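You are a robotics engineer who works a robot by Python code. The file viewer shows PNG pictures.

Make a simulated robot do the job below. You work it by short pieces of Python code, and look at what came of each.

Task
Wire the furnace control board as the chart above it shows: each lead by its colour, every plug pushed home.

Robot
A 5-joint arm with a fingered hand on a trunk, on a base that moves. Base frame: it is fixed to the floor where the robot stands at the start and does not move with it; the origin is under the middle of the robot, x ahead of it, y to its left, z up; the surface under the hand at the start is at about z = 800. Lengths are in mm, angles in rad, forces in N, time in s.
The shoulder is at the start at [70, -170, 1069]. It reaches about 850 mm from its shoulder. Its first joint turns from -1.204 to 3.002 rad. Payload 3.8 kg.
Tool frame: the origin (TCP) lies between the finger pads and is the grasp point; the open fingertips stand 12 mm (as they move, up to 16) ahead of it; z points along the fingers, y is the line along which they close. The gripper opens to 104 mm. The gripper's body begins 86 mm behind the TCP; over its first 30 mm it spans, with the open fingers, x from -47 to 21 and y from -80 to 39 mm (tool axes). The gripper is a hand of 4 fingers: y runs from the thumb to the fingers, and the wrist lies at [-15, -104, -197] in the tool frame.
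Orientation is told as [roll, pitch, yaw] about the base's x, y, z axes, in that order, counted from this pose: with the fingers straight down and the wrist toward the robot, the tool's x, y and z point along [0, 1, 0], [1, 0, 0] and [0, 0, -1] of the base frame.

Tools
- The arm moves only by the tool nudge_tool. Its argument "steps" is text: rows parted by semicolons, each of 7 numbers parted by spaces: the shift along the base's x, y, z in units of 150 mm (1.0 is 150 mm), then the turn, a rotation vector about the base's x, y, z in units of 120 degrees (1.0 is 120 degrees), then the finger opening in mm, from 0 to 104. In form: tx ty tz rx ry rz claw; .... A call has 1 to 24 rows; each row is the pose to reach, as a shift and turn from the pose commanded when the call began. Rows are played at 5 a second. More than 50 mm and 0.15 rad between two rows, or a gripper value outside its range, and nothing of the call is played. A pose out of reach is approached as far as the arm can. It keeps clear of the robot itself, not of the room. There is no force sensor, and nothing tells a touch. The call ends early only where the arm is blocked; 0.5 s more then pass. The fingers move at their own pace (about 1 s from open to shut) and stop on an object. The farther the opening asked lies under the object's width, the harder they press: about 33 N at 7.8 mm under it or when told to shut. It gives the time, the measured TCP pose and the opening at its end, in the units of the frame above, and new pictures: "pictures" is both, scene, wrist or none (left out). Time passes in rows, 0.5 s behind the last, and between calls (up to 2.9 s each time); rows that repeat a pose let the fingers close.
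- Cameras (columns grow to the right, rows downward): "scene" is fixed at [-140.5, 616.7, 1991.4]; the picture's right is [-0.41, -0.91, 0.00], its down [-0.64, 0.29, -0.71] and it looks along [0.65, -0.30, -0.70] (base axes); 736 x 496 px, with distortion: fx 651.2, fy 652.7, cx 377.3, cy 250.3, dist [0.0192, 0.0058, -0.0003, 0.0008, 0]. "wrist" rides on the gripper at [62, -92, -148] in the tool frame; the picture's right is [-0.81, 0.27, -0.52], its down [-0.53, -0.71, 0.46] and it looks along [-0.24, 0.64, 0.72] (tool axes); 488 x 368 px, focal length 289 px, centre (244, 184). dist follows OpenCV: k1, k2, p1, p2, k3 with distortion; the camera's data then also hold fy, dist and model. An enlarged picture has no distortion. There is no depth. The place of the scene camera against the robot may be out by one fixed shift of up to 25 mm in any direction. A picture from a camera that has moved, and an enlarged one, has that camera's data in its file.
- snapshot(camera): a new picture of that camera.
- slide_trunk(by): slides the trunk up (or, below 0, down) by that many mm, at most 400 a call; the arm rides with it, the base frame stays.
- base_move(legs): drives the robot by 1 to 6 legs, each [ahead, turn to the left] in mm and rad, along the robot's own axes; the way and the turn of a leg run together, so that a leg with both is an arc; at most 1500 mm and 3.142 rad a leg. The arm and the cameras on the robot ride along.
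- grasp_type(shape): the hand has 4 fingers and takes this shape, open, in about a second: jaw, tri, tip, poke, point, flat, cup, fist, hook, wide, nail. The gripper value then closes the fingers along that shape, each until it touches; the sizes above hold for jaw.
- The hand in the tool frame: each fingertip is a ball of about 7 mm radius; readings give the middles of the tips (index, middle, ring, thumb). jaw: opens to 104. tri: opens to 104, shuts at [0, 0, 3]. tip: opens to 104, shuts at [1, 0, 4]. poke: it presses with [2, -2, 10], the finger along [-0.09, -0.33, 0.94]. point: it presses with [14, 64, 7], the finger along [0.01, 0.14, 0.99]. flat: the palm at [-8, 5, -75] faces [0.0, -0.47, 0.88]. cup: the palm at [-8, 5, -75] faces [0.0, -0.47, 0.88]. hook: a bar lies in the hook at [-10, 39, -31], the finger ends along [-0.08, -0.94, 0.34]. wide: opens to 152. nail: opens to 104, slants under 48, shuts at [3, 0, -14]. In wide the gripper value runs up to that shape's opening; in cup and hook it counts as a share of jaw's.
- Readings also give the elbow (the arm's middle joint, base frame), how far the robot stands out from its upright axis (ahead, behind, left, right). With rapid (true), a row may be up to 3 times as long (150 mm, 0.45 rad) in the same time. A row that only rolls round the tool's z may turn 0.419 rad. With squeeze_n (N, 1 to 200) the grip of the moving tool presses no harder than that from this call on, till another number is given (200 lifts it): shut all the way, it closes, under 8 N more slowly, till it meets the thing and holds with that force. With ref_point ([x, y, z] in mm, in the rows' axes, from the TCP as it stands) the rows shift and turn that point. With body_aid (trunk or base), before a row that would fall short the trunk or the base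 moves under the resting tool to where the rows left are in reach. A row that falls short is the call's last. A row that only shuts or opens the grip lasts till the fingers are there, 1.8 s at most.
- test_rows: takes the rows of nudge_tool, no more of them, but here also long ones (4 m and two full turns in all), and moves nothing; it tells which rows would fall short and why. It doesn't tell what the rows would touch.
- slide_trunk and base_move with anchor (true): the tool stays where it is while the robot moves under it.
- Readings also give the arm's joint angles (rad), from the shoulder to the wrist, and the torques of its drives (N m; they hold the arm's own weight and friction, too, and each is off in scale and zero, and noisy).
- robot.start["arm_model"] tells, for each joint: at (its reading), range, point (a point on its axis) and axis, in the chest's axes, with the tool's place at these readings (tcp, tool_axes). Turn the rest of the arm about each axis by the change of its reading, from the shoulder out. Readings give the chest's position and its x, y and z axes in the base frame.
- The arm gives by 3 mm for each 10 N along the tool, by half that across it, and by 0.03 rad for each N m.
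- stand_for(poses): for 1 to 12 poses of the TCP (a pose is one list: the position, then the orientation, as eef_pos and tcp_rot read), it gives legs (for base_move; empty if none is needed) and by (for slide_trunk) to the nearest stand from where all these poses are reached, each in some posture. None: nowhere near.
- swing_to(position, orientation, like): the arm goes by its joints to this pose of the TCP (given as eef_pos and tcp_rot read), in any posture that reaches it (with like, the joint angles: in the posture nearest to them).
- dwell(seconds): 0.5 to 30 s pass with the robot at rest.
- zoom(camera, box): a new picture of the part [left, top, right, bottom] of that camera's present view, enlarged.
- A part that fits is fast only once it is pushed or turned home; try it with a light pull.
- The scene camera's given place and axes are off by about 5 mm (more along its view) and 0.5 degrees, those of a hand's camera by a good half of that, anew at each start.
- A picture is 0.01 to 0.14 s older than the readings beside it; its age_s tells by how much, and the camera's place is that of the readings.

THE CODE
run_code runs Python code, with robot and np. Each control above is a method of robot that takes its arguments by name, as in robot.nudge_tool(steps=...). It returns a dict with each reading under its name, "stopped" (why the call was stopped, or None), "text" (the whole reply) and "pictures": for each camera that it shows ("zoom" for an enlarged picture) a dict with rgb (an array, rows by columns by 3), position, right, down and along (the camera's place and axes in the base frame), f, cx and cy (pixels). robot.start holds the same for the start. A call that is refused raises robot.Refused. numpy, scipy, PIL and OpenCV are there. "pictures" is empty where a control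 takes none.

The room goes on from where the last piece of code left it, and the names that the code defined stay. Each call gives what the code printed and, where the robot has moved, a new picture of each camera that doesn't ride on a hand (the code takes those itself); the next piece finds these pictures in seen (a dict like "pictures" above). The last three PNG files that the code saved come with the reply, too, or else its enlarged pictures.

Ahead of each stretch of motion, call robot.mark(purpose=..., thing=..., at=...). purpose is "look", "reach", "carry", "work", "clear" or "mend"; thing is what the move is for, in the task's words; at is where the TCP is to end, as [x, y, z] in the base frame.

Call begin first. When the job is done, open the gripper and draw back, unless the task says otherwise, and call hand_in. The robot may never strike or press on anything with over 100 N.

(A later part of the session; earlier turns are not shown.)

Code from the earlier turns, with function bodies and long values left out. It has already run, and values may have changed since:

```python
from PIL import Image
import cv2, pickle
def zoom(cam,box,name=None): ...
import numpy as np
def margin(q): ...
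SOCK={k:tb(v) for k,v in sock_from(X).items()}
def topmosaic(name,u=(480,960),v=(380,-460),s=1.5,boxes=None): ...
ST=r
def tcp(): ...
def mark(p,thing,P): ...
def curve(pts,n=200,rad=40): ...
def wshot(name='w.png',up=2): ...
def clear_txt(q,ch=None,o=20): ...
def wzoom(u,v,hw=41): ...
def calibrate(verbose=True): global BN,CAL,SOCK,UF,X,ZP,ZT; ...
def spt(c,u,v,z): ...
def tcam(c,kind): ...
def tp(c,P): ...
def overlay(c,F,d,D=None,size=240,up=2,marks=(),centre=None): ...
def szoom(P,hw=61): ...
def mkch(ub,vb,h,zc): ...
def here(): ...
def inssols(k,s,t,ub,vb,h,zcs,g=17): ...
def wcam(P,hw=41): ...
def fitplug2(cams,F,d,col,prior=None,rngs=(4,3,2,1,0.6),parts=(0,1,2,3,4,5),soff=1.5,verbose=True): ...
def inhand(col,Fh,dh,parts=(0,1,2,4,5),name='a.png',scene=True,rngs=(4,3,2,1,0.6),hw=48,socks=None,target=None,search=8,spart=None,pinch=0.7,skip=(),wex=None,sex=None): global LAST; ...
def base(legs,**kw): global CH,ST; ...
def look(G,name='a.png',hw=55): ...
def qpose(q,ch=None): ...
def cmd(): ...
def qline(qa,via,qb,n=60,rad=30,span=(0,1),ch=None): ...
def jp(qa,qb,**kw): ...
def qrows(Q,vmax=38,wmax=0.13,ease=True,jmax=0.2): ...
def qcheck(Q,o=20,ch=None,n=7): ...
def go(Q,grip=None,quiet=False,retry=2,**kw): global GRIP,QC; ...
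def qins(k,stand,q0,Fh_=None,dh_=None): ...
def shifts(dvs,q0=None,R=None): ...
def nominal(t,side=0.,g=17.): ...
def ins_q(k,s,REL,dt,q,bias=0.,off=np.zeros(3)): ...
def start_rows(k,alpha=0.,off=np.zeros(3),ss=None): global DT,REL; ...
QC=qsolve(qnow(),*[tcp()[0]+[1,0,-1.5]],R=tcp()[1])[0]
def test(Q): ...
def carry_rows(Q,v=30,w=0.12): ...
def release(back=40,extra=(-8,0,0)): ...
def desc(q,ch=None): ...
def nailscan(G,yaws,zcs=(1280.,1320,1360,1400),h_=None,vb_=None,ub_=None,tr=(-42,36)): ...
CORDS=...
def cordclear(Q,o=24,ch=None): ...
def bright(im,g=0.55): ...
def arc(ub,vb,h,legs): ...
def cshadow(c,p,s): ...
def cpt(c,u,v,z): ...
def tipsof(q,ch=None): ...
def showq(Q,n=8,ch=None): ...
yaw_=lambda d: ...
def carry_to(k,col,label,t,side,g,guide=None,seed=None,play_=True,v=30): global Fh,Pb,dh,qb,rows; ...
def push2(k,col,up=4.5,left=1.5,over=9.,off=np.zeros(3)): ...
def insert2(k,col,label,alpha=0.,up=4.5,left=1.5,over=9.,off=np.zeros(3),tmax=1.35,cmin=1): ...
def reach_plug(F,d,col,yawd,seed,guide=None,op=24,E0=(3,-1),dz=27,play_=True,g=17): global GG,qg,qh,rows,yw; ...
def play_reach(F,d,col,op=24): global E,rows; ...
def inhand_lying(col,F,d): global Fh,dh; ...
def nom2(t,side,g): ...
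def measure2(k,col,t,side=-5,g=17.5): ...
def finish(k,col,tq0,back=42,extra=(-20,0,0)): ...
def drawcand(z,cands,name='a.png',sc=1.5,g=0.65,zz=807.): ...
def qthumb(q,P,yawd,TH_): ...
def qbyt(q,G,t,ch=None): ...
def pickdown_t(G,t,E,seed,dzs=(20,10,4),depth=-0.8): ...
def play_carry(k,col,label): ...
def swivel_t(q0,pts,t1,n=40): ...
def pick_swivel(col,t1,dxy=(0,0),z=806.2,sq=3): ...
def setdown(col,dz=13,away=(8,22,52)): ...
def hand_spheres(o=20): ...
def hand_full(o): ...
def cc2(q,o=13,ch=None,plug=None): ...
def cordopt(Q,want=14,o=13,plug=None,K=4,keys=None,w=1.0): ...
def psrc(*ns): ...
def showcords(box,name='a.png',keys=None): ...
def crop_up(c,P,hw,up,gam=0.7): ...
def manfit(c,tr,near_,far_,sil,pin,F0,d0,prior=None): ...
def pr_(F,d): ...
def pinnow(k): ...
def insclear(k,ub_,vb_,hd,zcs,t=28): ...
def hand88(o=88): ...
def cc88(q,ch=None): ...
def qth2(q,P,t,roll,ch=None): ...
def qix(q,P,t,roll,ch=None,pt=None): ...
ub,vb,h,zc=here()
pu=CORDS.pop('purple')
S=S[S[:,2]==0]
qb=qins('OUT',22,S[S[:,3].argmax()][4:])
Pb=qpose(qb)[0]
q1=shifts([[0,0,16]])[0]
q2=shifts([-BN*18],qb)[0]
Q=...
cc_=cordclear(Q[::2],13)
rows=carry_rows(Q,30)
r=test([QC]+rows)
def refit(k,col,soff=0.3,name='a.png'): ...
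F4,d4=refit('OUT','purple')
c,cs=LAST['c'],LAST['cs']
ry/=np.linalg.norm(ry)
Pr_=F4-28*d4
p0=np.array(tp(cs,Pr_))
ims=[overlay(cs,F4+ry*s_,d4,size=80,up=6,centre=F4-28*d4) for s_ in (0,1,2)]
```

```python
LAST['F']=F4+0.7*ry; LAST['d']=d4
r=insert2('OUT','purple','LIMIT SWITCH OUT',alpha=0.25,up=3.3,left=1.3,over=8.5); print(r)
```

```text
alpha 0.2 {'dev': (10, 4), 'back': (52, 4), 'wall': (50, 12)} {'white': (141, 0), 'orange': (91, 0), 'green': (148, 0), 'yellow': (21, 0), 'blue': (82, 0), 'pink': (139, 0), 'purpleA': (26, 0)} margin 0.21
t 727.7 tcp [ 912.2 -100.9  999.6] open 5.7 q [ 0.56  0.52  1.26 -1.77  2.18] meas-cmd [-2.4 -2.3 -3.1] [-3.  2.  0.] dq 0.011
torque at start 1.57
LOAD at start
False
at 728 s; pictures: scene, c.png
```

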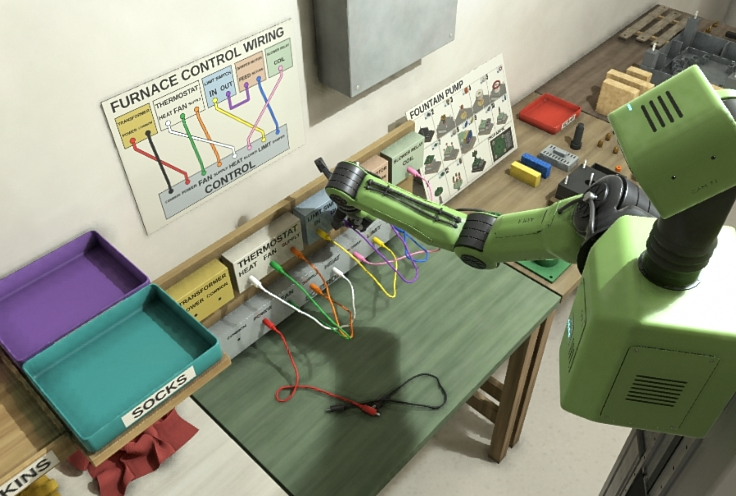

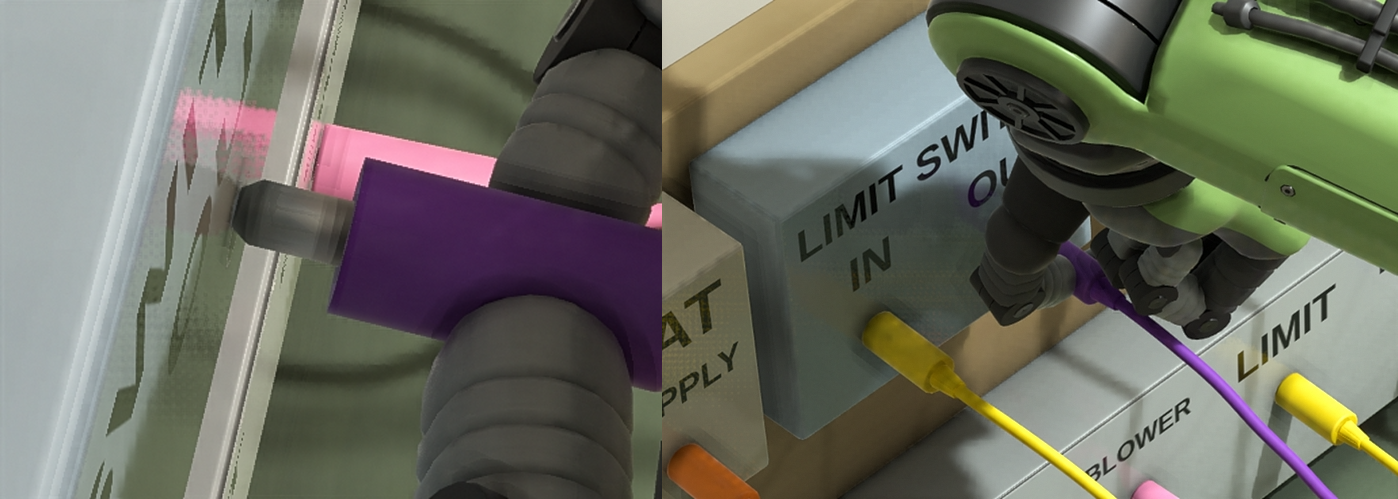

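```python
OLD=dict(LAST); Pold,Rold=LAST['P'].copy(),LAST['R'].copy()
Fh1=Rold.T@(LAST['F']-Pold); dh1=Rold.T@LAST['d']
inhand('purple',Fh1,dh1,socks=['OUT'],target='OUT',rngs=(2,1.5,1,0.6))
F5,d5=refit('OUT','purple',name='b.png'); print(LAST['P']-tcp()[0])
```

```text
OUT off mm [ 0.36 -1.61] score 0.24 dist 171
pose fix [-0.01  1.54 -0.39] [-0.2  0.1  0.3] rms 0.57 ['OUT']
F [ 926.85 -105.08 1015.09] yaw,pitch [-1.   1.2] scene off [-0.6  -1.33] sd [0.05 0.09 0.32] [0.3 0.8] n [52, 17] rms 0.66
in hand [20.03 -1.56 -9.8 ] t 21.6 side -6.9 grip at -17.8 axis-tips [ 0.7  1.  -1.4]
pin tip - socket [ 0.04 -0.31  0.58]  front face - socket [-8.86 -0.15  0.4 ]
F [ 926.89 -104.95 1015.61] yaw,pitch [-1.   1.2] scene off [-0.33 -0.86] sd [0.04 0.08 0.27] [0.2 0.6] n [52, 22] rms 0.79
axis-tips [ 0.8  0.7 -1.8] pin-socket [ 0.08 -0.19  1.11]
[-0.012  1.54  -0.393]
at 728 s; pictures: s.png, a.png, b.png
```

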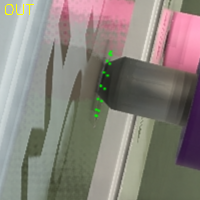

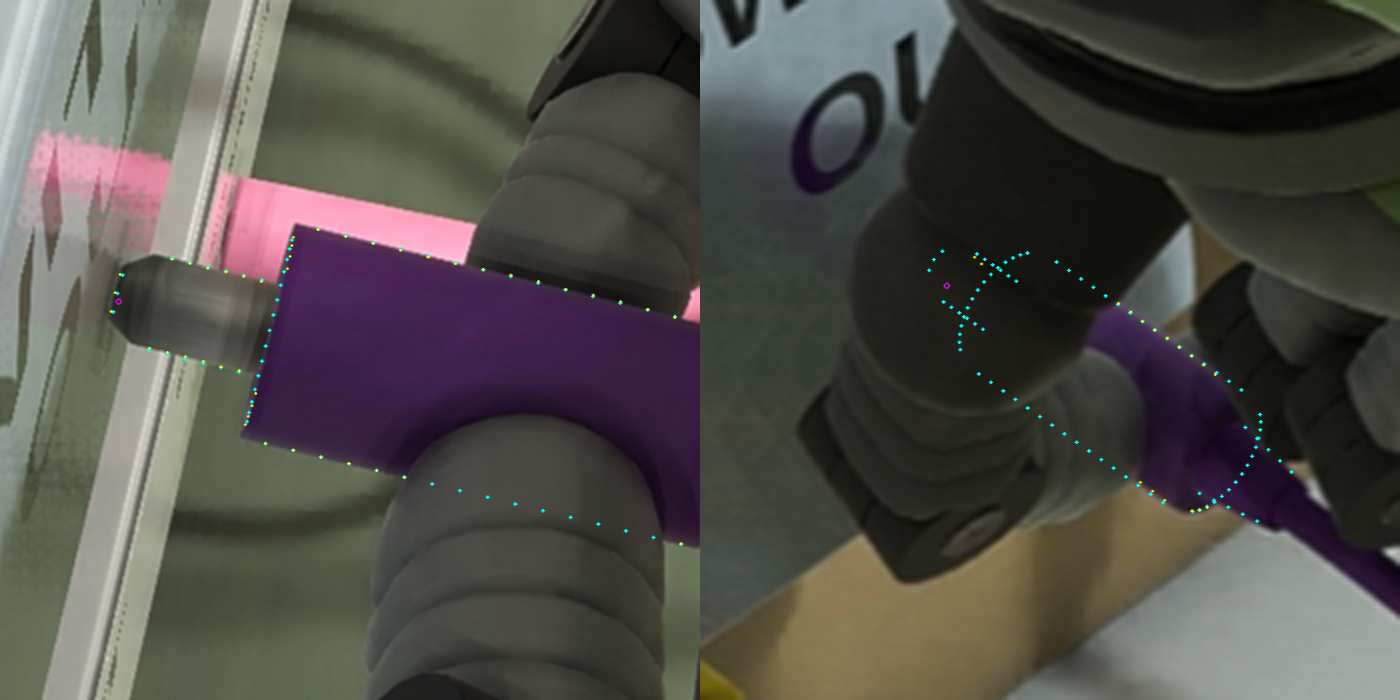

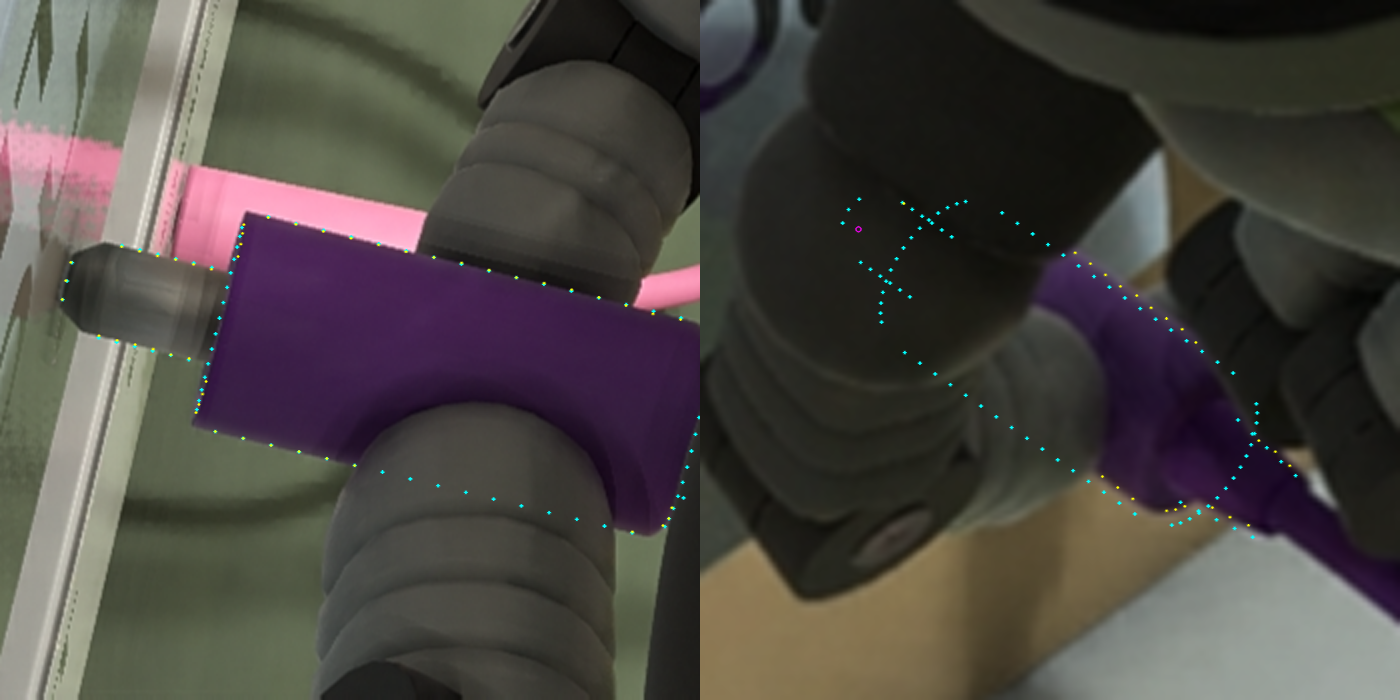

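```python
w=tcam(wshot(None),'w'); x,y=tp(w,SOCK['OUT']-(LAST['P']-tcp()[0])); acc=[]
for i in range(4):
    zz_=robot.zoom(camera='wrist',box=[int(x-20),int(y-15),int(x+20),int(y+15)])['pictures']['zoom']; acc.append(zz_['rgb'].astype(float))
im=np.mean(acc,0); im=np.clip((im-20)*1.7,0,255).astype(np.uint8); Image.fromarray(cv2.resize(im,None,fx=2.4,fy=2.4,interpolation=cv2.INTER_CUBIC)).save('a.png'); print(im.shape, ST['joint torques'])
cs=szoom(SOCK['OUT']-BN*18); x,y=map(int,tp(cs,SOCK['OUT']-BN*18)); Image.fromarray(cv2.resize(bright(cs['rgb'][y-90:y+90,x-120:x+130],0.6),None,fx=4,fy=4,interpolation=cv2.INTER_CUBIC)).save('b.png')
```

```text
(368, 488, 3) [15.32, 10.31, -1.12, 6.24, -0.16, 1.57, 0.05]
at 728 s; pictures: a.png, b.png
```

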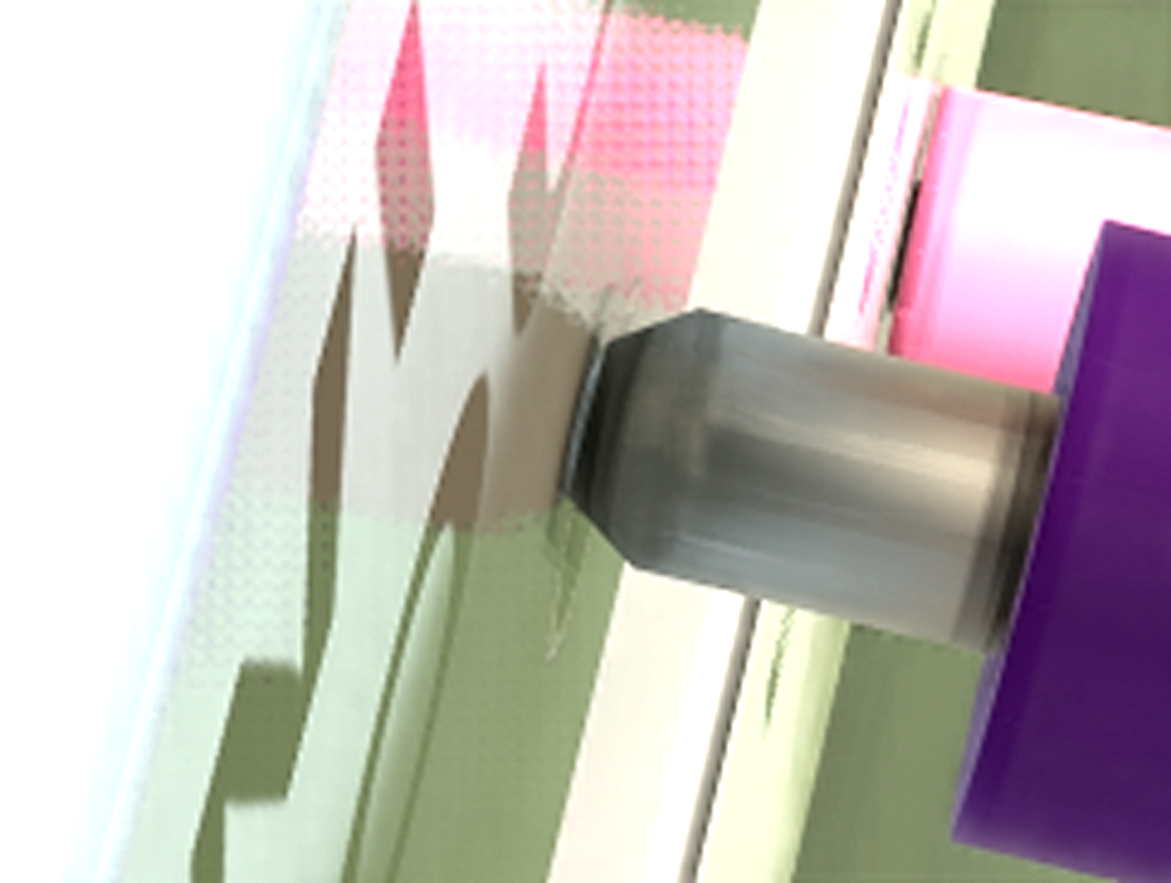

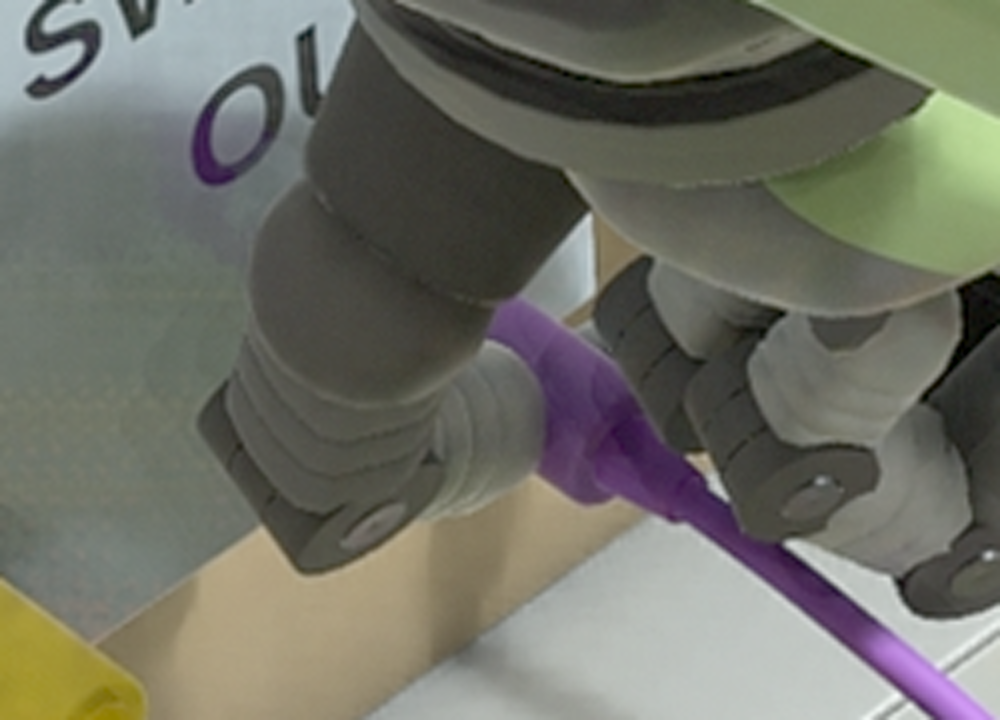

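```python
OFF=np.array([0,0.3,-2.4]); q=QC; rows=[]
qs=ins_q('OUT',4.6,REL,DT,QC); print((qpose(qs)[0]-cmd()[0]).round(2))
for s_,x in ((7.2,0.3),(9.0,0.85),(8.6,1),(6.6,1),(4.6,1)):
    q=ins_q('OUT',s_,REL,DT,q,0.,OFF*x); rows.append(q)
mark('work','push purple plug home in LIMIT SWITCH OUT',qpose(rows[-1])[0]+BN*4.6)
go(rows,0,squeeze_n=14); TQ0=ST['joint torques'][5]; print(TQ0); look(SOCK['OUT']-BN*8,hw=45,name='c.png')
if TQ0<1.15: print(push2('OUT','purple',up=3.5,left=1.3,over=8.5,off=OFF))
```

```text
[ 0. -0. -0.]
t 729.0 tcp [912.  -99.9 999.5] open 5.6 q [ 0.56  0.52  1.25 -1.76  2.18] meas-cmd [-2.6 -1.5 -0.8] [-2.  1.  1.] dq 0.01
0.9
t 730.8 tcp [922.8 -98.3 998.8] open 3.0 q [ 0.61  0.52  1.18 -1.73  2.17] meas-cmd [-4.9 -1.7 -5.3] [-3.  6.  0.] dq 0.017
torque 2.47
OUT front face - socket [ 1.02 -0.07  0.04] n 14
1.0153414802668737
at 731 s; pictures: scene, c.png, b.png, a.png
```

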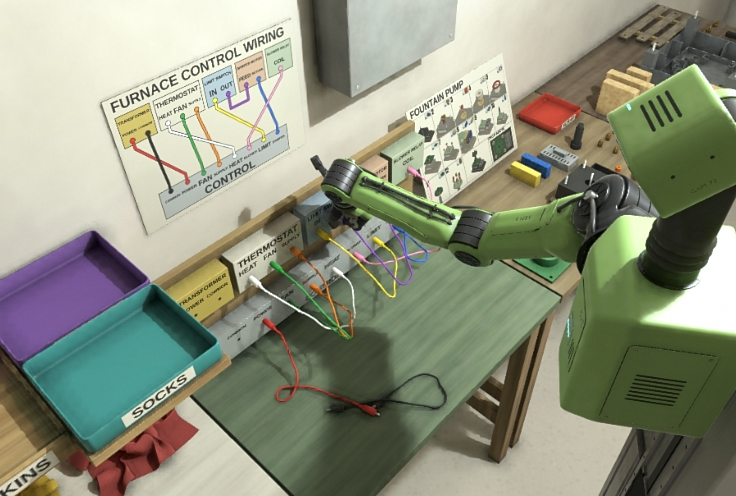

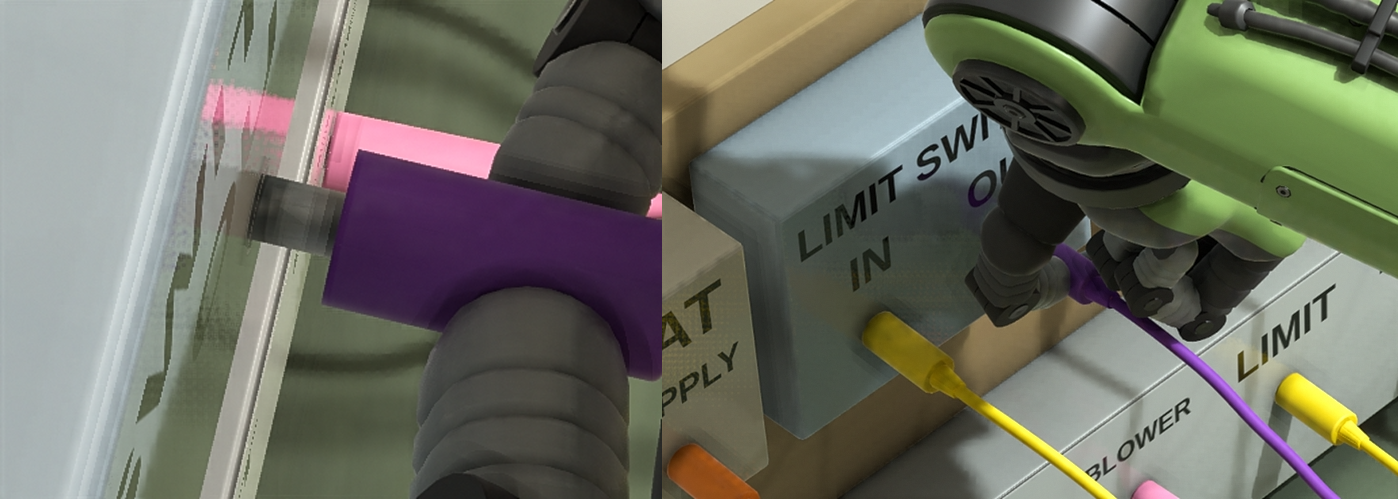

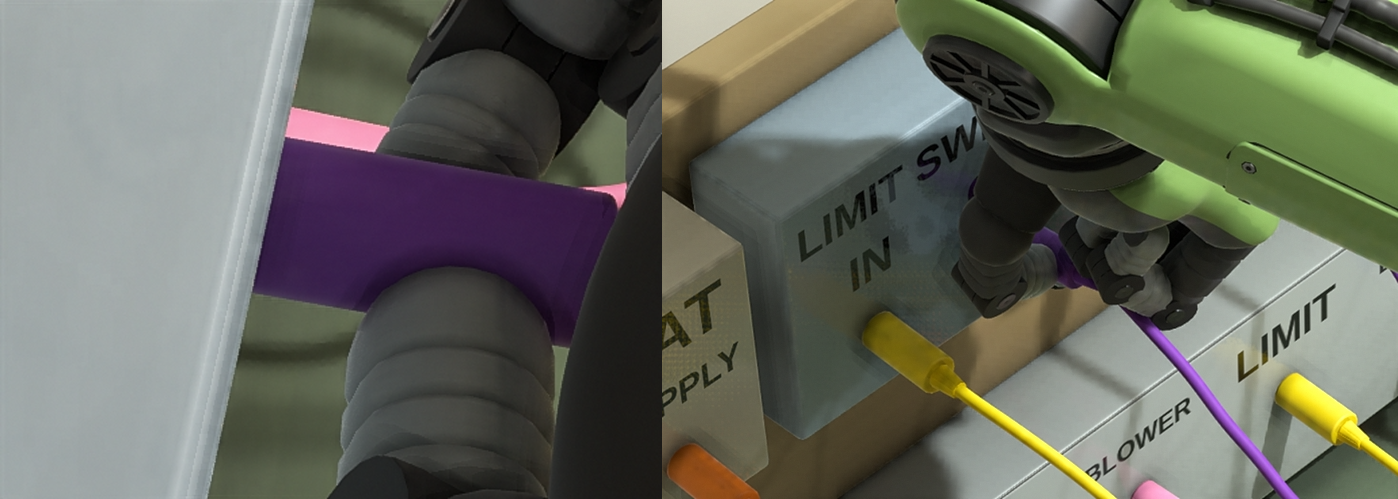

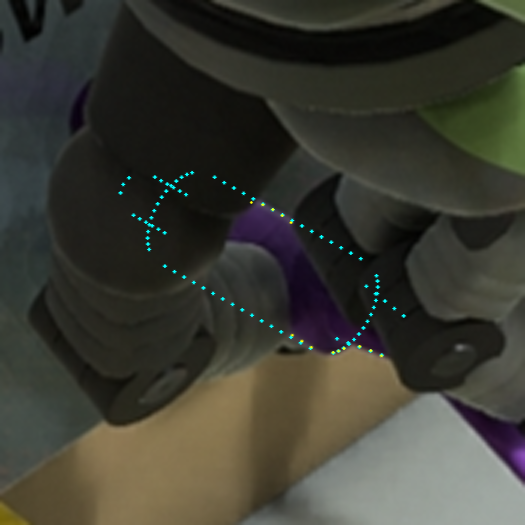

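```python
qr=release(34,(-16,0,0)); print(desc(qr),cordclear(qline(QC,[],qr,n=10),24))
print(finish('OUT','purple',0.9,34,(-16,0,0)))
c=wcam(SOCK['OUT']-BN*10,40); Image.fromarray(cv2.resize(c['rgb'],None,fx=1.5,fy=1.5,interpolation=cv2.INTER_CUBIC)).save('c.png')
topmosaic('a.png',u=(490,940),v=(350,-150),s=2.0);
```

```text
[ 898. -105. 1034.] xaz -15 t 20 ytilt -17 q [ 0.55  0.56  1.39 -1.9   2.18] {'white': (140, 0), 'orange': (85, 0), 'green': (142, 0), 'yellow': (20, 0), 'blue': (77, 2), 'pink': (138, 0), 'purpleA': (22, 0)}
t 732.1 tcp [ 920.8 -100.5  999. ] open 2.9 q [ 0.58  0.52  1.22 -1.74  2.18] meas-cmd [ 2.5 -1.3 -0.1] [-0. -4.  2.] dq 0.007
OUT front face - socket [ 0.43 -0.09  0.06] n 14
pull torque change -1.65
{'dev': (39, 4)} 0.09
t 734.0 tcp [ 888.3 -109.3 1026.2] open 24.5 q [ 0.51  0.56  1.44 -1.91  2.2 ] meas-cmd [-0.8 -1.7 -3. ] [-1. -3.  1.] dq 0.008
OUT front face - socket [-0.51  0.25 -0.19] n 16
True
at 734 s; pictures: scene, b.png, c.png, a.png
```

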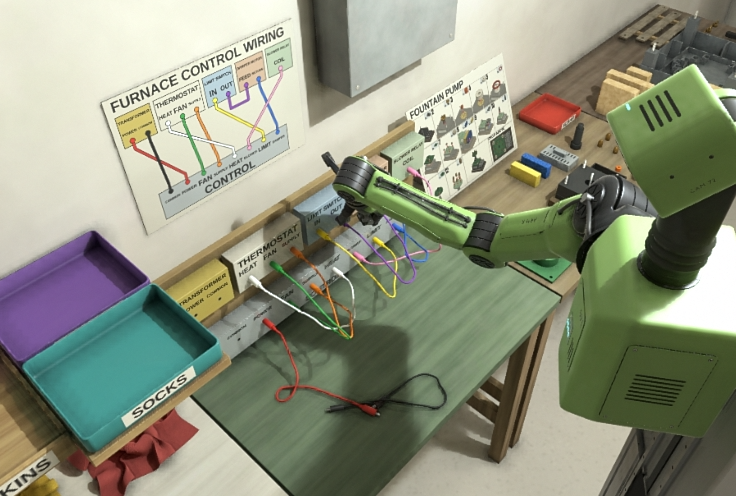

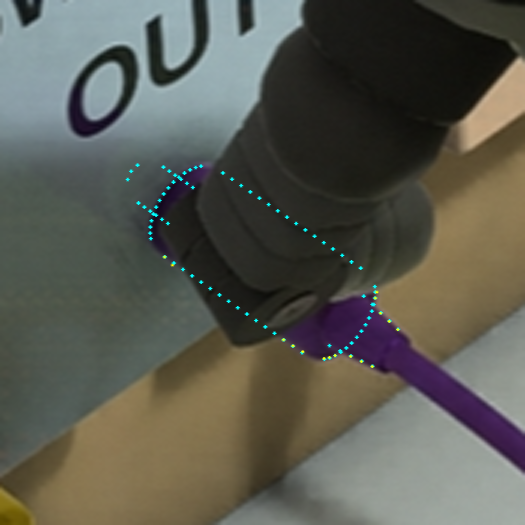

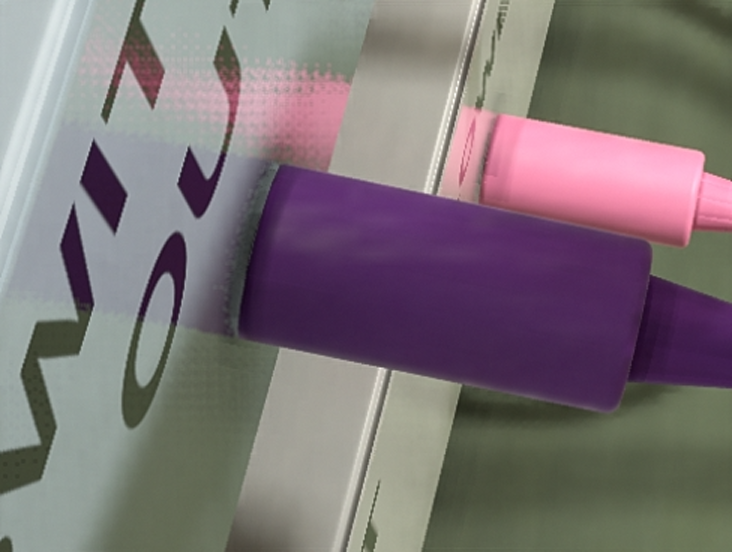

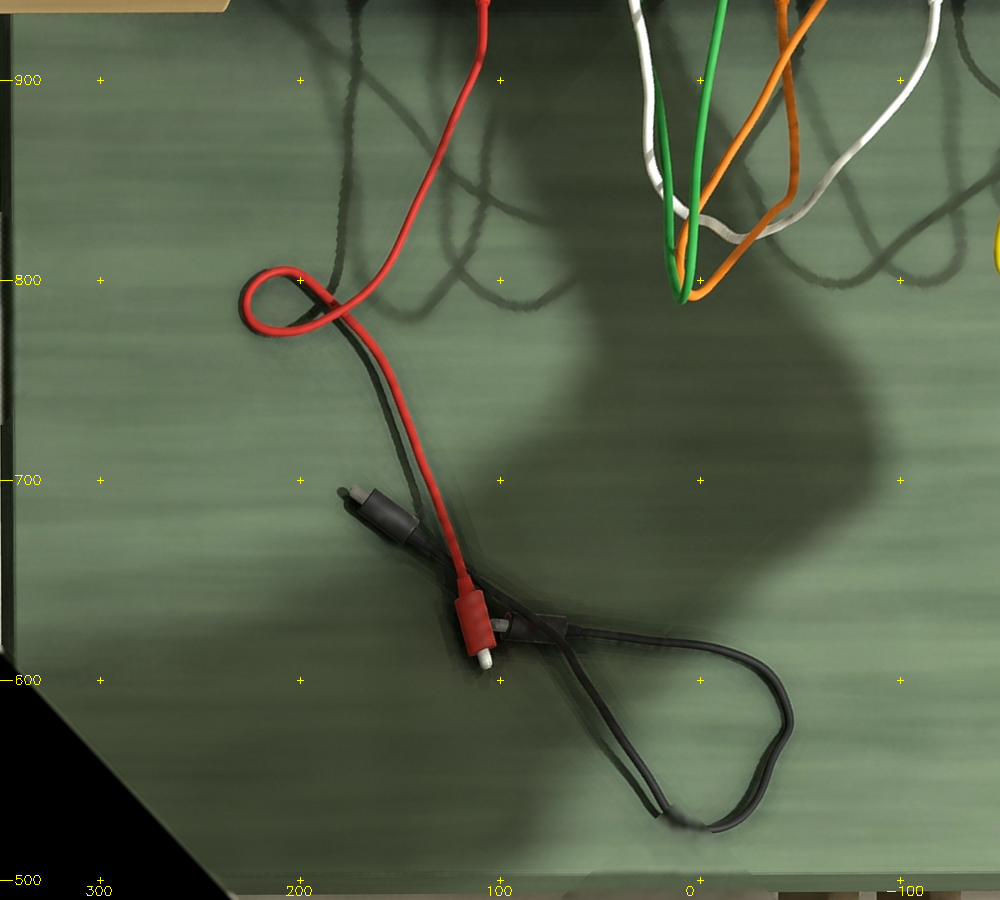

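```python
CORDS.pop('purpleA',None)
CORDS['purple']=curve([SOCK['FEED'],SOCK['FEED']-BN*42+[0,0,-2],[855,-190,990],[810,-200,935],[770,-190,890],[785,-140,925],[850,-112,992],SOCK['OUT']-BN*42+[0,0,-2],SOCK['OUT']],100,10)
CORDS['redloop']=curve([SOCK['tPOWER'],SOCK['tPOWER']-BN*42+[0,0,-2],[850,275,988],[805,255,935],[772,222,885],[795,172,862],[850,142,862],SOCK['cPOWER']-BN*42,SOCK['cPOWER']],100,10)
RL=CORDS.pop('redloop')
def scan3(k,ub_,vb_,hd,zcs,t,extra={}):
    S=inssols(k,1,t,ub_,vb_,np.radians(hd),np.array(zcs,float)); S=S[S[:,2]==0] if len(S) else S; out=[]
    for a in S:
        ch=mkch(ub_,vb_,np.radians(hd),a[0]); CORDS.update(extra); c13=cc2(a[4:],13,ch); [CORDS.pop(e_) for e_ in extra]; ct=clear_txt(a[4:],ch,13)
        out.append(f"z{a[0]:.0f} r{a[1]:.0f} m{a[3]:.2f} "+' '.join(f'{n_[:3]}{v[0]}' for n_,v in ct.items() if n_ in('shelf','dev','table') and v[0]<40)+' '+' '.join(f'{n_[:3]}{int(v.min())}' for n_,v in c13.items() if v.min()<25))
    print(f'{k} vb{vb_:.0f} h{hd}:',' | '.join(out))
for vb_ in (2,100,200):
    for hd in (33,45,57,69):
        scan3('tPOWER',178,vb_,hd,[1330,1400,1470],27)
```

```text
tPOWER vb2 h33: z1330 r55 m0.17 dev14  | z1400 r55 m0.11 dev14 
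tPOWER vb2 h45: z1330 r46 m0.38 dev14  | z1400 r47 m0.37 dev14 
tPOWER vb2 h57: z1330 r35 m0.32 dev14 she6  | z1400 r36 m0.43 dev14 she9  | z1470 r38 m0.23 dev14 she16 
tPOWER vb2 h69: 
tPOWER vb100 h33: z1330 r47 m0.29 dev14  | z1400 r47 m0.28 dev14  | z1470 r48 m0.25 dev14 
tPOWER vb100 h45: z1330 r36 m0.29 dev14 she10  | z1400 r37 m0.48 dev14 she12  | z1470 r39 m0.46 dev14 she17 
tPOWER vb100 h57: 
tPOWER vb100 h69: z1400 r106 m0.76 dev10 whi16
tPOWER vb200 h33: z1330 r37 m0.29 dev14 she12  | z1400 r38 m0.41 dev14 she14  | z1470 r39 m0.39 dev14 she18 
tPOWER vb200 h45: 
tPOWER vb200 h57: 
tPOWER vb200 h69:
at 734 s; pictures: none, as the robot has not moved
```

```python
for hd in (45,49,53,57,61): scan3('tPOWER',178,2,hd,[1300,1350,1400],27)
print()
for vb_,hds in ((2,(45,51,57,63,69)),(100,(40,46,52,58))):
    for hd in hds: scan3('tCOMMON',178,vb_,hd,[1300,1380,1450],27,{'red':RL})
print()
for vb_,hds in ((2,(45,51,57,63,69)),(100,(40,46,52,58))):
    for hd in hds: scan3('cCOMMON',178,vb_,hd,[1200,1280,1360],33,{'red':RL})
print(ST.keys()); print({k:v for k,v in ST.items() if 'stand' in k or 'out' in k or 'elbow' in k})
```

```text
tPOWER vb2 h45: z1300 r46 m0.39 dev14  | z1350 r47 m0.38 dev14  | z1400 r47 m0.37 dev14 
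tPOWER vb2 h49: z1300 r43 m0.35 dev14 she31  | z1350 r43 m0.45 dev14 she32  | z1400 r44 m0.44 dev14 she34 
tPOWER vb2 h53: z1300 r39 m0.30 dev14 she19  | z1350 r39 m0.43 dev14 she20  | z1400 r40 m0.43 dev14 she22 
tPOWER vb2 h57: z1300 r35 m0.24 dev14 she6  | z1350 r35 m0.37 dev14 she6  | z1400 r36 m0.43 dev14 she9 
tPOWER vb2 h61: 

tCOMMON vb2 h45: z1300 r41 m0.28 dev13 whi12 | z1380 r41 m0.44 dev13 whi12 | z1450 r42 m0.44 dev13 whi11
tCOMMON vb2 h51: z1300 r35 m0.20 dev13 whi13 | z1380 r35 m0.41 dev13 whi13 | z1450 r37 m0.46 dev13 whi13
tCOMMON vb2 h57: z1300 r28 m0.13 dev13 whi13 red21 | z1380 r29 m0.34 dev13 whi12 red21 | z1450 r31 m0.43 dev13 whi12 red22
tCOMMON vb2 h63: z1380 r22 m0.28 dev13 she20 whi14 red17 | z1450 r24 m0.42 dev13 she28 whi13 red18
tCOMMON vb2 h69: z1380 r117 m0.71 dev10 whi-7 ora0 gre0
tCOMMON vb100 h40: z1300 r35 m0.18 dev13 whi13 | z1380 r35 m0.39 dev13 whi13 | z1450 r37 m0.47 dev13 whi13
tCOMMON vb100 h46: z1300 r29 m0.11 dev13 whi12 red21 | z1380 r29 m0.32 dev13 whi12 red21 | z1450 r31 m0.55 dev13 whi12 red23
tCOMMON vb100 h52: z1380 r23 m0.26 dev13 she24 whi14 red17 | z1450 r25 m0.48 dev13 she30 whi13 red19
tCOMMON vb100 h58: z1450 r18 m0.41 dev13 she8 whi16 red14

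cCOMMON vb2 h45: z1200 r43 m0.43 tab38 dev26 whi19 red4 | z1280 r45 m0.41 tab37 dev26 whi16 red3 | z1360 r47 m0.32 tab36 dev26 whi11 red2
cCOMMON vb2 h51: z1200 r37 m0.36 dev26 red8 | z1280 r39 m0.37 dev26 red7 | z1360 r42 m0.35 tab39 dev26 whi22 red5
cCOMMON vb2 h57: z1200 r30 m0.27 dev26 red8 | z1280 r32 m0.34 dev26 red8 | z1360 r36 m0.30 dev26 red9
cCOMMON vb2 h63: z1200 r22 m0.21 dev26 red9 | z1280 r25 m0.30 dev26 red8 | z1360 r29 m0.26 dev26 red8
cCOMMON vb2 h69: z1200 r13 m0.15 dev26 red-2 | z1280 r17 m0.30 dev26 red3 | z1360 r22 m0.23 dev26 red9
cCOMMON vb100 h40: z1200 r37 m0.35 dev26 red8 | z1280 r38 m0.50 dev26 red7 | z1360 r41 m0.47 tab39 dev26 whi24 red5
cCOMMON vb100 h46: z1200 r30 m0.29 dev26 red8 | z1280 r32 m0.47 dev26 red8 | z1360 r36 m0.44 dev26 red9
cCOMMON vb100 h52: z1200 r23 m0.21 dev26 red9 | z1280 r26 m0.42 dev26 red8 | z1360 r30 m0.38 dev26 red8
cCOMMON vb100 h58: z1200 r15 m0.14 dev26 red0 | z1200 r108 m0.73 tab4 whi-2 ora-42 gre-21 red-3 | z1280 r18 m0.37 dev26 red5 | z1360 r23 m0.33 dev26 red9
dict_keys(['stopped', 'text', 'clock', 'eef_pos', 'tcp_rot', 'opening', 'shape', 'fingertips', 'joint angles', 'joint torques', 'elbow', "joints allow a turn about the tool's z of", 'trunk travel left (down, up)', 'robot x, y, heading', 'stands out', 'chest position', 'chest axes', 'pictures'])
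{'elbow': [584.9, 64.7, 1143.8], "joints allow a turn about the tool's z of": [0.0, 0.0], 'stands out': [588.0, 272.0, 309.0, 529.0]}
at 734 s; pictures: none, as the robot has not moved
```

```python
print(robot.start['stands out'])
z=zoom('scene',[318,385,398,438],'a.png')
zoom('scene',[520,340,736,496],'b.png');
```

```text
[648.0, 272.0, 309.0, 309.0]
at 734 s; pictures: a.png, b.png
```

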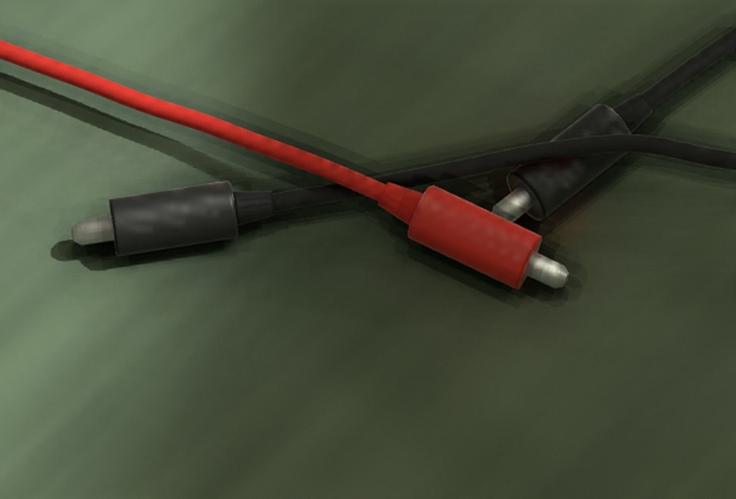

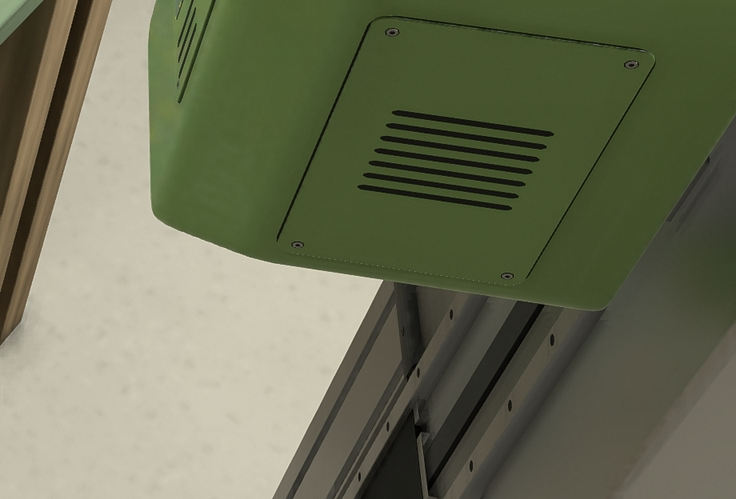

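```python
FR=spt(z,531,262,807.6); RRr=spt(z,420,214,809); dR=(FR-RRr)*[1,1,0]; dR/=np.linalg.norm(dR)
FK1=spt(z,113,228,807.6); dK1=(FK1-spt(z,234,211,807.6)); dK1/=np.linalg.norm(dK1)
FK2=spt(z,524,196,807.6); dK2=(FK2-spt(z,614,127,807.6)); dK2/=np.linalg.norm(dK2)
print(FR.round(1),yaw_(dR),FK1.round(1),yaw_(dK1),FK2.round(1),yaw_(dK2))
BS=np.array([spt(z,*p) for p in [(275,203,804),(380,183,804),(480,162,810),(590,147,816),(660,148,815),(730,160,812)]]); print(BS.round(0))
ch52=mkch(ub,vb,np.radians(52),zc); TH=np.array([-0.6,-51.8,4.3])
nailscan([638,165],[150,160,170],zcs=(zc,1330),h_=52)
for P in ([607,93,808.3],[620,158,808.3]):
    for t_ in (-10,-20):
        q=qix(np.array([-0.3,0.2,1.7,-0.7,-0.2]),np.array(P),t_,6,ch52,pt=TH); Pq,Rq=qpose(q,ch52); print(t_,desc(q,ch52),margin(q).round(2),cc88(q,ch52))
```

```text
[614.1 109.  807.6] -161.4556771034815 [689.6 167.6 807.6] 52.303000759181614 [627.1  97.6 807.6] 84.61485873050394
[[669. 136. 804.]
 [655. 116. 804.]
 [640.  99. 810.]
 [621.  82. 816.]
 [610.  71. 815.]
 [597.  61. 812.]]
  yaw150: z1380/t-16a/m0.4/[-0.2  0.2  1.7 -0.8 -0.1] z1330/t-17a/m0.4/[-0.2  0.2  1.9 -0.9 -0.1]
  yaw160: z1380/t-24a/m0.4/[-0.2  0.2  1.7 -0.7 -0.3] z1330/t-24a/m0.4/[-0.3  0.2  1.9 -0.9 -0.3]
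  yaw170: z1380/t-32a/m0.4/[-0.3  0.2  1.7 -0.6 -0.5] z1330/t-33a/m0.4/[-0.3  0.2  1.9 -0.7 -0.5]
-10 [637. 134. 818.] xaz 141 t -10 ytilt 6 q [-0.36  0.31  1.81 -0.71  0.17] 0.49 ({}, array([665., 178., 820.]))
-20 [626. 141. 818.] xaz 154 t -20 ytilt 6 q [-0.38  0.26  1.82 -0.63 -0.15] 0.44 ({}, array([641., 190., 819.]))
-10 [649. 200. 818.] xaz 143 t -10 ytilt 6 q [-0.18  0.2   1.7  -0.76  0.03] 0.37 ({}, array([675., 245., 820.]))
-20 [637. 206. 818.] xaz 156 t -20 ytilt 6 q [-0.21  0.15  1.71 -0.69 -0.28] 0.33 ({}, array([652., 255., 819.]))
at 734 s; pictures: none, as the robot has not moved
```

```python
PT0=np.array([607.5,92.5,808.3]); qd=qix(np.array([-0.38,0.26,1.82,-0.63,-0.15]),PT0+[0,-12,48],-20,6,ch52,pt=TH)
Q=jp(QC,qd,guide=[[790,-95,1030],[690,-50,960]],wg=2,o=24,cl=28); qcheck(Q,o=24); print(cordclear(Q[::2],24))
rows=qrows(Q,38,0.14); r=test(rows[:24]); print(len(rows),r,[min(list(cc88(q)[0].values())+[60]) for q in rows])
n_=len(rows)
if not r[0] and n_<=24:
    mark('reach','red plug',qpose(qd,ch52)[0]); go(rows,[24]*6+[88]*(n_-6))
    base([[0,np.radians(52)-h]]); ub,vb,h,zc=here(); print(ub,vb,np.degrees(h),zc,desc(QC))
```

```text
margins [0.71 0.52 0.34 0.09 0.81] clear {'table': (68, 1), 'dev': (39, 4)} path [(889, -107, 1029), (836, -99, 1026), (784, -87, 1014), (739, -70, 990), (699, -53, 955), (669, -38, 913), (643, -25, 865)]
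{'white': (115, 68), 'orange': (84, 73), 'green': (81, 74), 'yellow': (47, 0), 'blue': (83, 0), 'pink': (165, 0), 'purple': (26, 0)}
21 ([], 'every row is in reach') [22, 27, 33, 32, 29, 27, 26, 27, 33, 41, 47, 51, 57, 60, 60, 60, 60, 60, 60, 60, 60]
t 738.6 tcp [643.1 -26.7 862.8] open 88.1 q [-0.44  0.34  2.   -0.77 -0.06] meas-cmd [-0.2 -1.1 -2.7] [ 2. -1.  2.] dq 0.01
t 740.2 stopped: None | tcp [627.304 129.513 863.1  ] open 88.1 | q [-0.438  0.342  2.    -0.766 -0.056] | chest [ 178.473    2.063 1379.7  ] h 52.29
178.4729561199285 2.0625066821860827 52.28954546660771 1379.7 [627. 130. 865.] xaz 153 t -20 ytilt 6 q [-0.44  0.35  2.01 -0.78 -0.05]
at 740 s; pictures: scene
```

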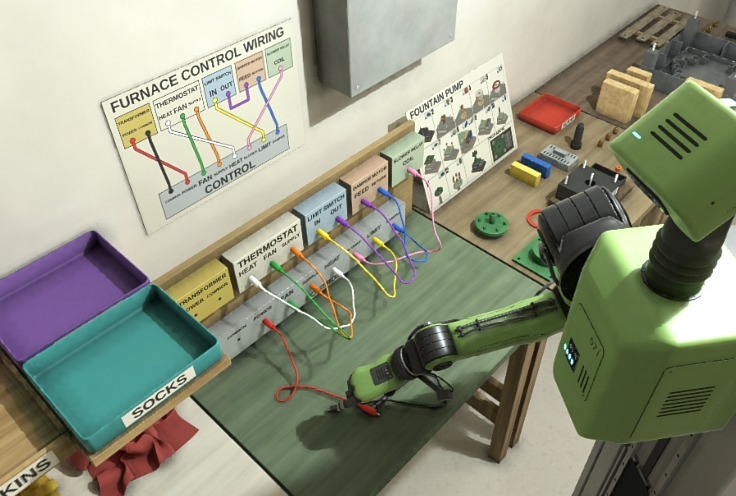

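```python
TH=np.array(ST['fingertips'][3],float); print(ST['fingertips'])
c=wcam(PT0+[8,10,0],60); im=np.ascontiguousarray(bright(c['rgb'],0.6))
cc=np.array([tp(c,np.r_[PT0[:2],807.5]+7*np.array([np.cos(x),np.sin(x),0])) for x in np.linspace(0,6.283,24)]); cv2.polylines(im,[cc.astype(np.int32)],True,(0,255,255),1,cv2.LINE_AA)
for P in [FR,FR+8.9*dR,FK2,FK2+8.9*dK2,FK2-28*dK2]+list(BS): x,y=tp(c,P); cv2.circle(im,(int(x),int(y)),2,(255,255,0),-1)
Image.fromarray(cv2.resize(im,None,fx=2,fy=2,interpolation=cv2.INTER_CUBIC)).save('a.png')
```

```text
[[0.3, 50.9, 4.1], [-9.4, -4.0, -47.4], [-25.0, -6.4, -55.1], [-0.2, -51.3, 3.0]]
at 740 s; pictures: a.png
```

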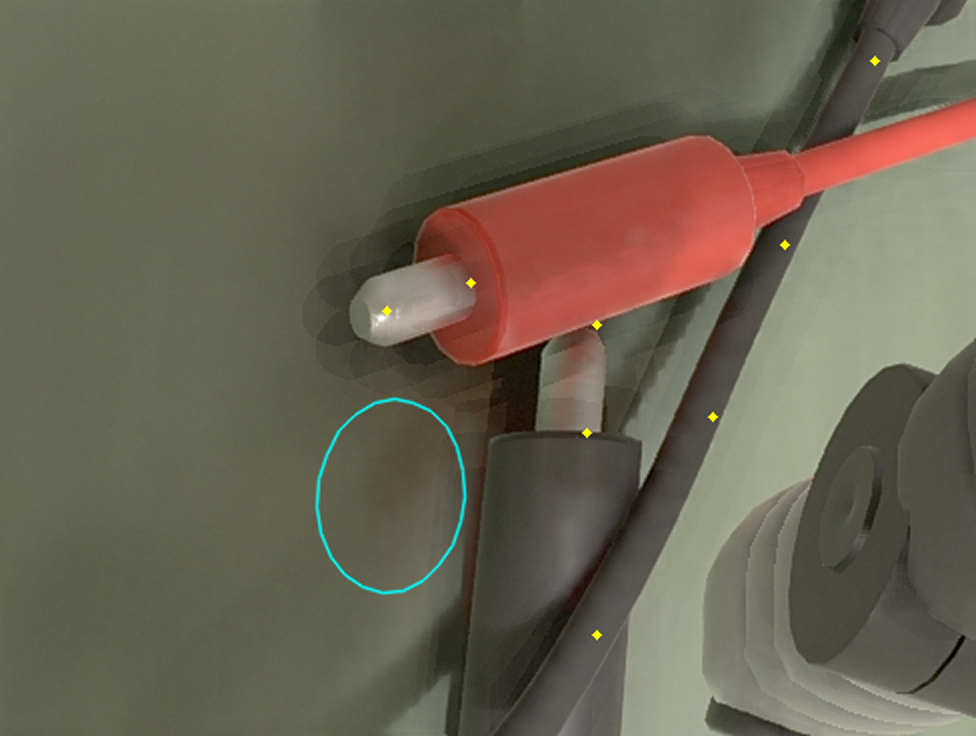

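```python
rows=[]; q=QC
for P in [(605,88,838),(605,92,820),(605,93,811),(605,94,808.6),(607,103,808.6),(612,116,808.6),(616,132,808.6),(620,148,808.6),(623,160,808.6),(624,164,808.6)]:
    q=qix(q,np.array(P,float),-20,6,pt=TH); rows.append(q)
print(test(rows)); mark('work','nudge the red plug clear of the black lead',qpose(rows[-1])[0]); go(rows,88)
z=zoom('scene',[290,380,400,460],'a.png'); wshot('b.png',2);
```

```text
([], 'every row is in reach')
t 742.7 tcp [641.7 208.7 816.3] open 88.2 q [-0.19  0.15  1.69 -0.7  -0.28] meas-cmd [-0.2 -2.8 -0.4] [-12.   5.  -1.] dq 0.009
at 743 s; pictures: scene, a.png, b.png
```

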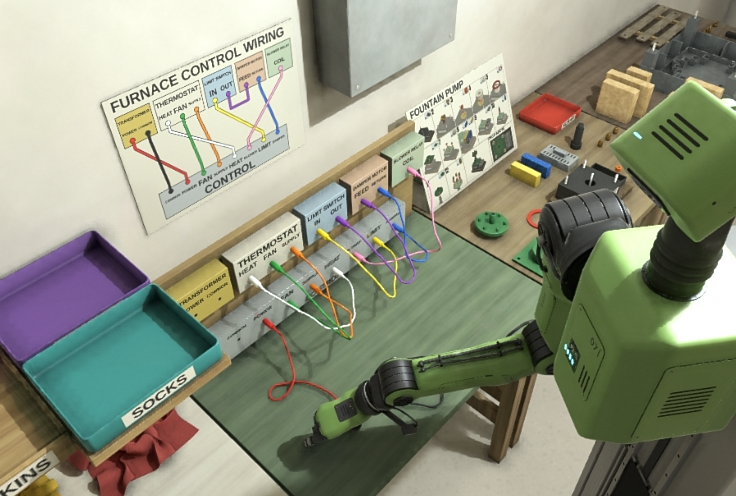

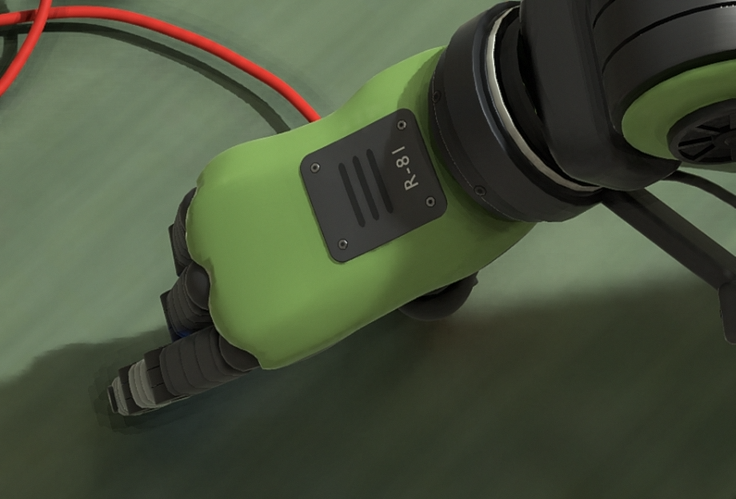

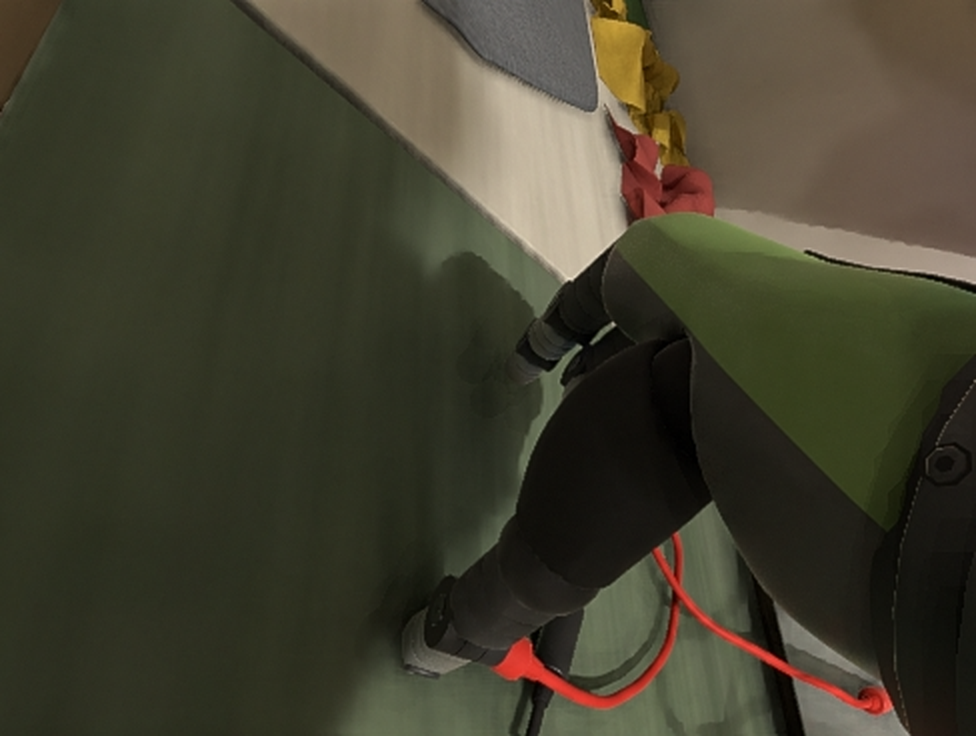

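```python
w=tcam(wshot(None),'w')
for nm,p,z_ in (('neck end',(541,673),809),('body rear',(522,660),808),('cord',(600,703),812),('K1 rear',(553,668),807.6),('K1 front',(567,615),807.6),('K1 cord',(535,730),803)): print(nm,cpt(w,p[0]/2,p[1]/2,z_).round(0))
print(spt(z,315,118,812).round(0),spt(z,250,60,812).round(0),spt(z,150,22,812).round(0))
P_,R_=tcp(); print('thumb',(P_+R_@TH).round(0))
c=tcam(wzoom(255,325,42),'w'); Image.fromarray(cv2.resize(bright(c['rgb'],0.6),None,fx=2,fy=2,interpolation=cv2.INTER_CUBIC)).save('a.png')
```

```text
neck end [674. 152. 809.]
body rear [665. 156. 808.]
cord [705. 143. 812.]
K1 rear [683. 154. 808.]
K1 front [695. 170. 808.]
K1 cord [678. 136. 803.]
[696. 143. 812.] [728. 142. 812.] [765. 155. 812.]
thumb [624. 161. 809.]
at 743 s; pictures: a.png
```

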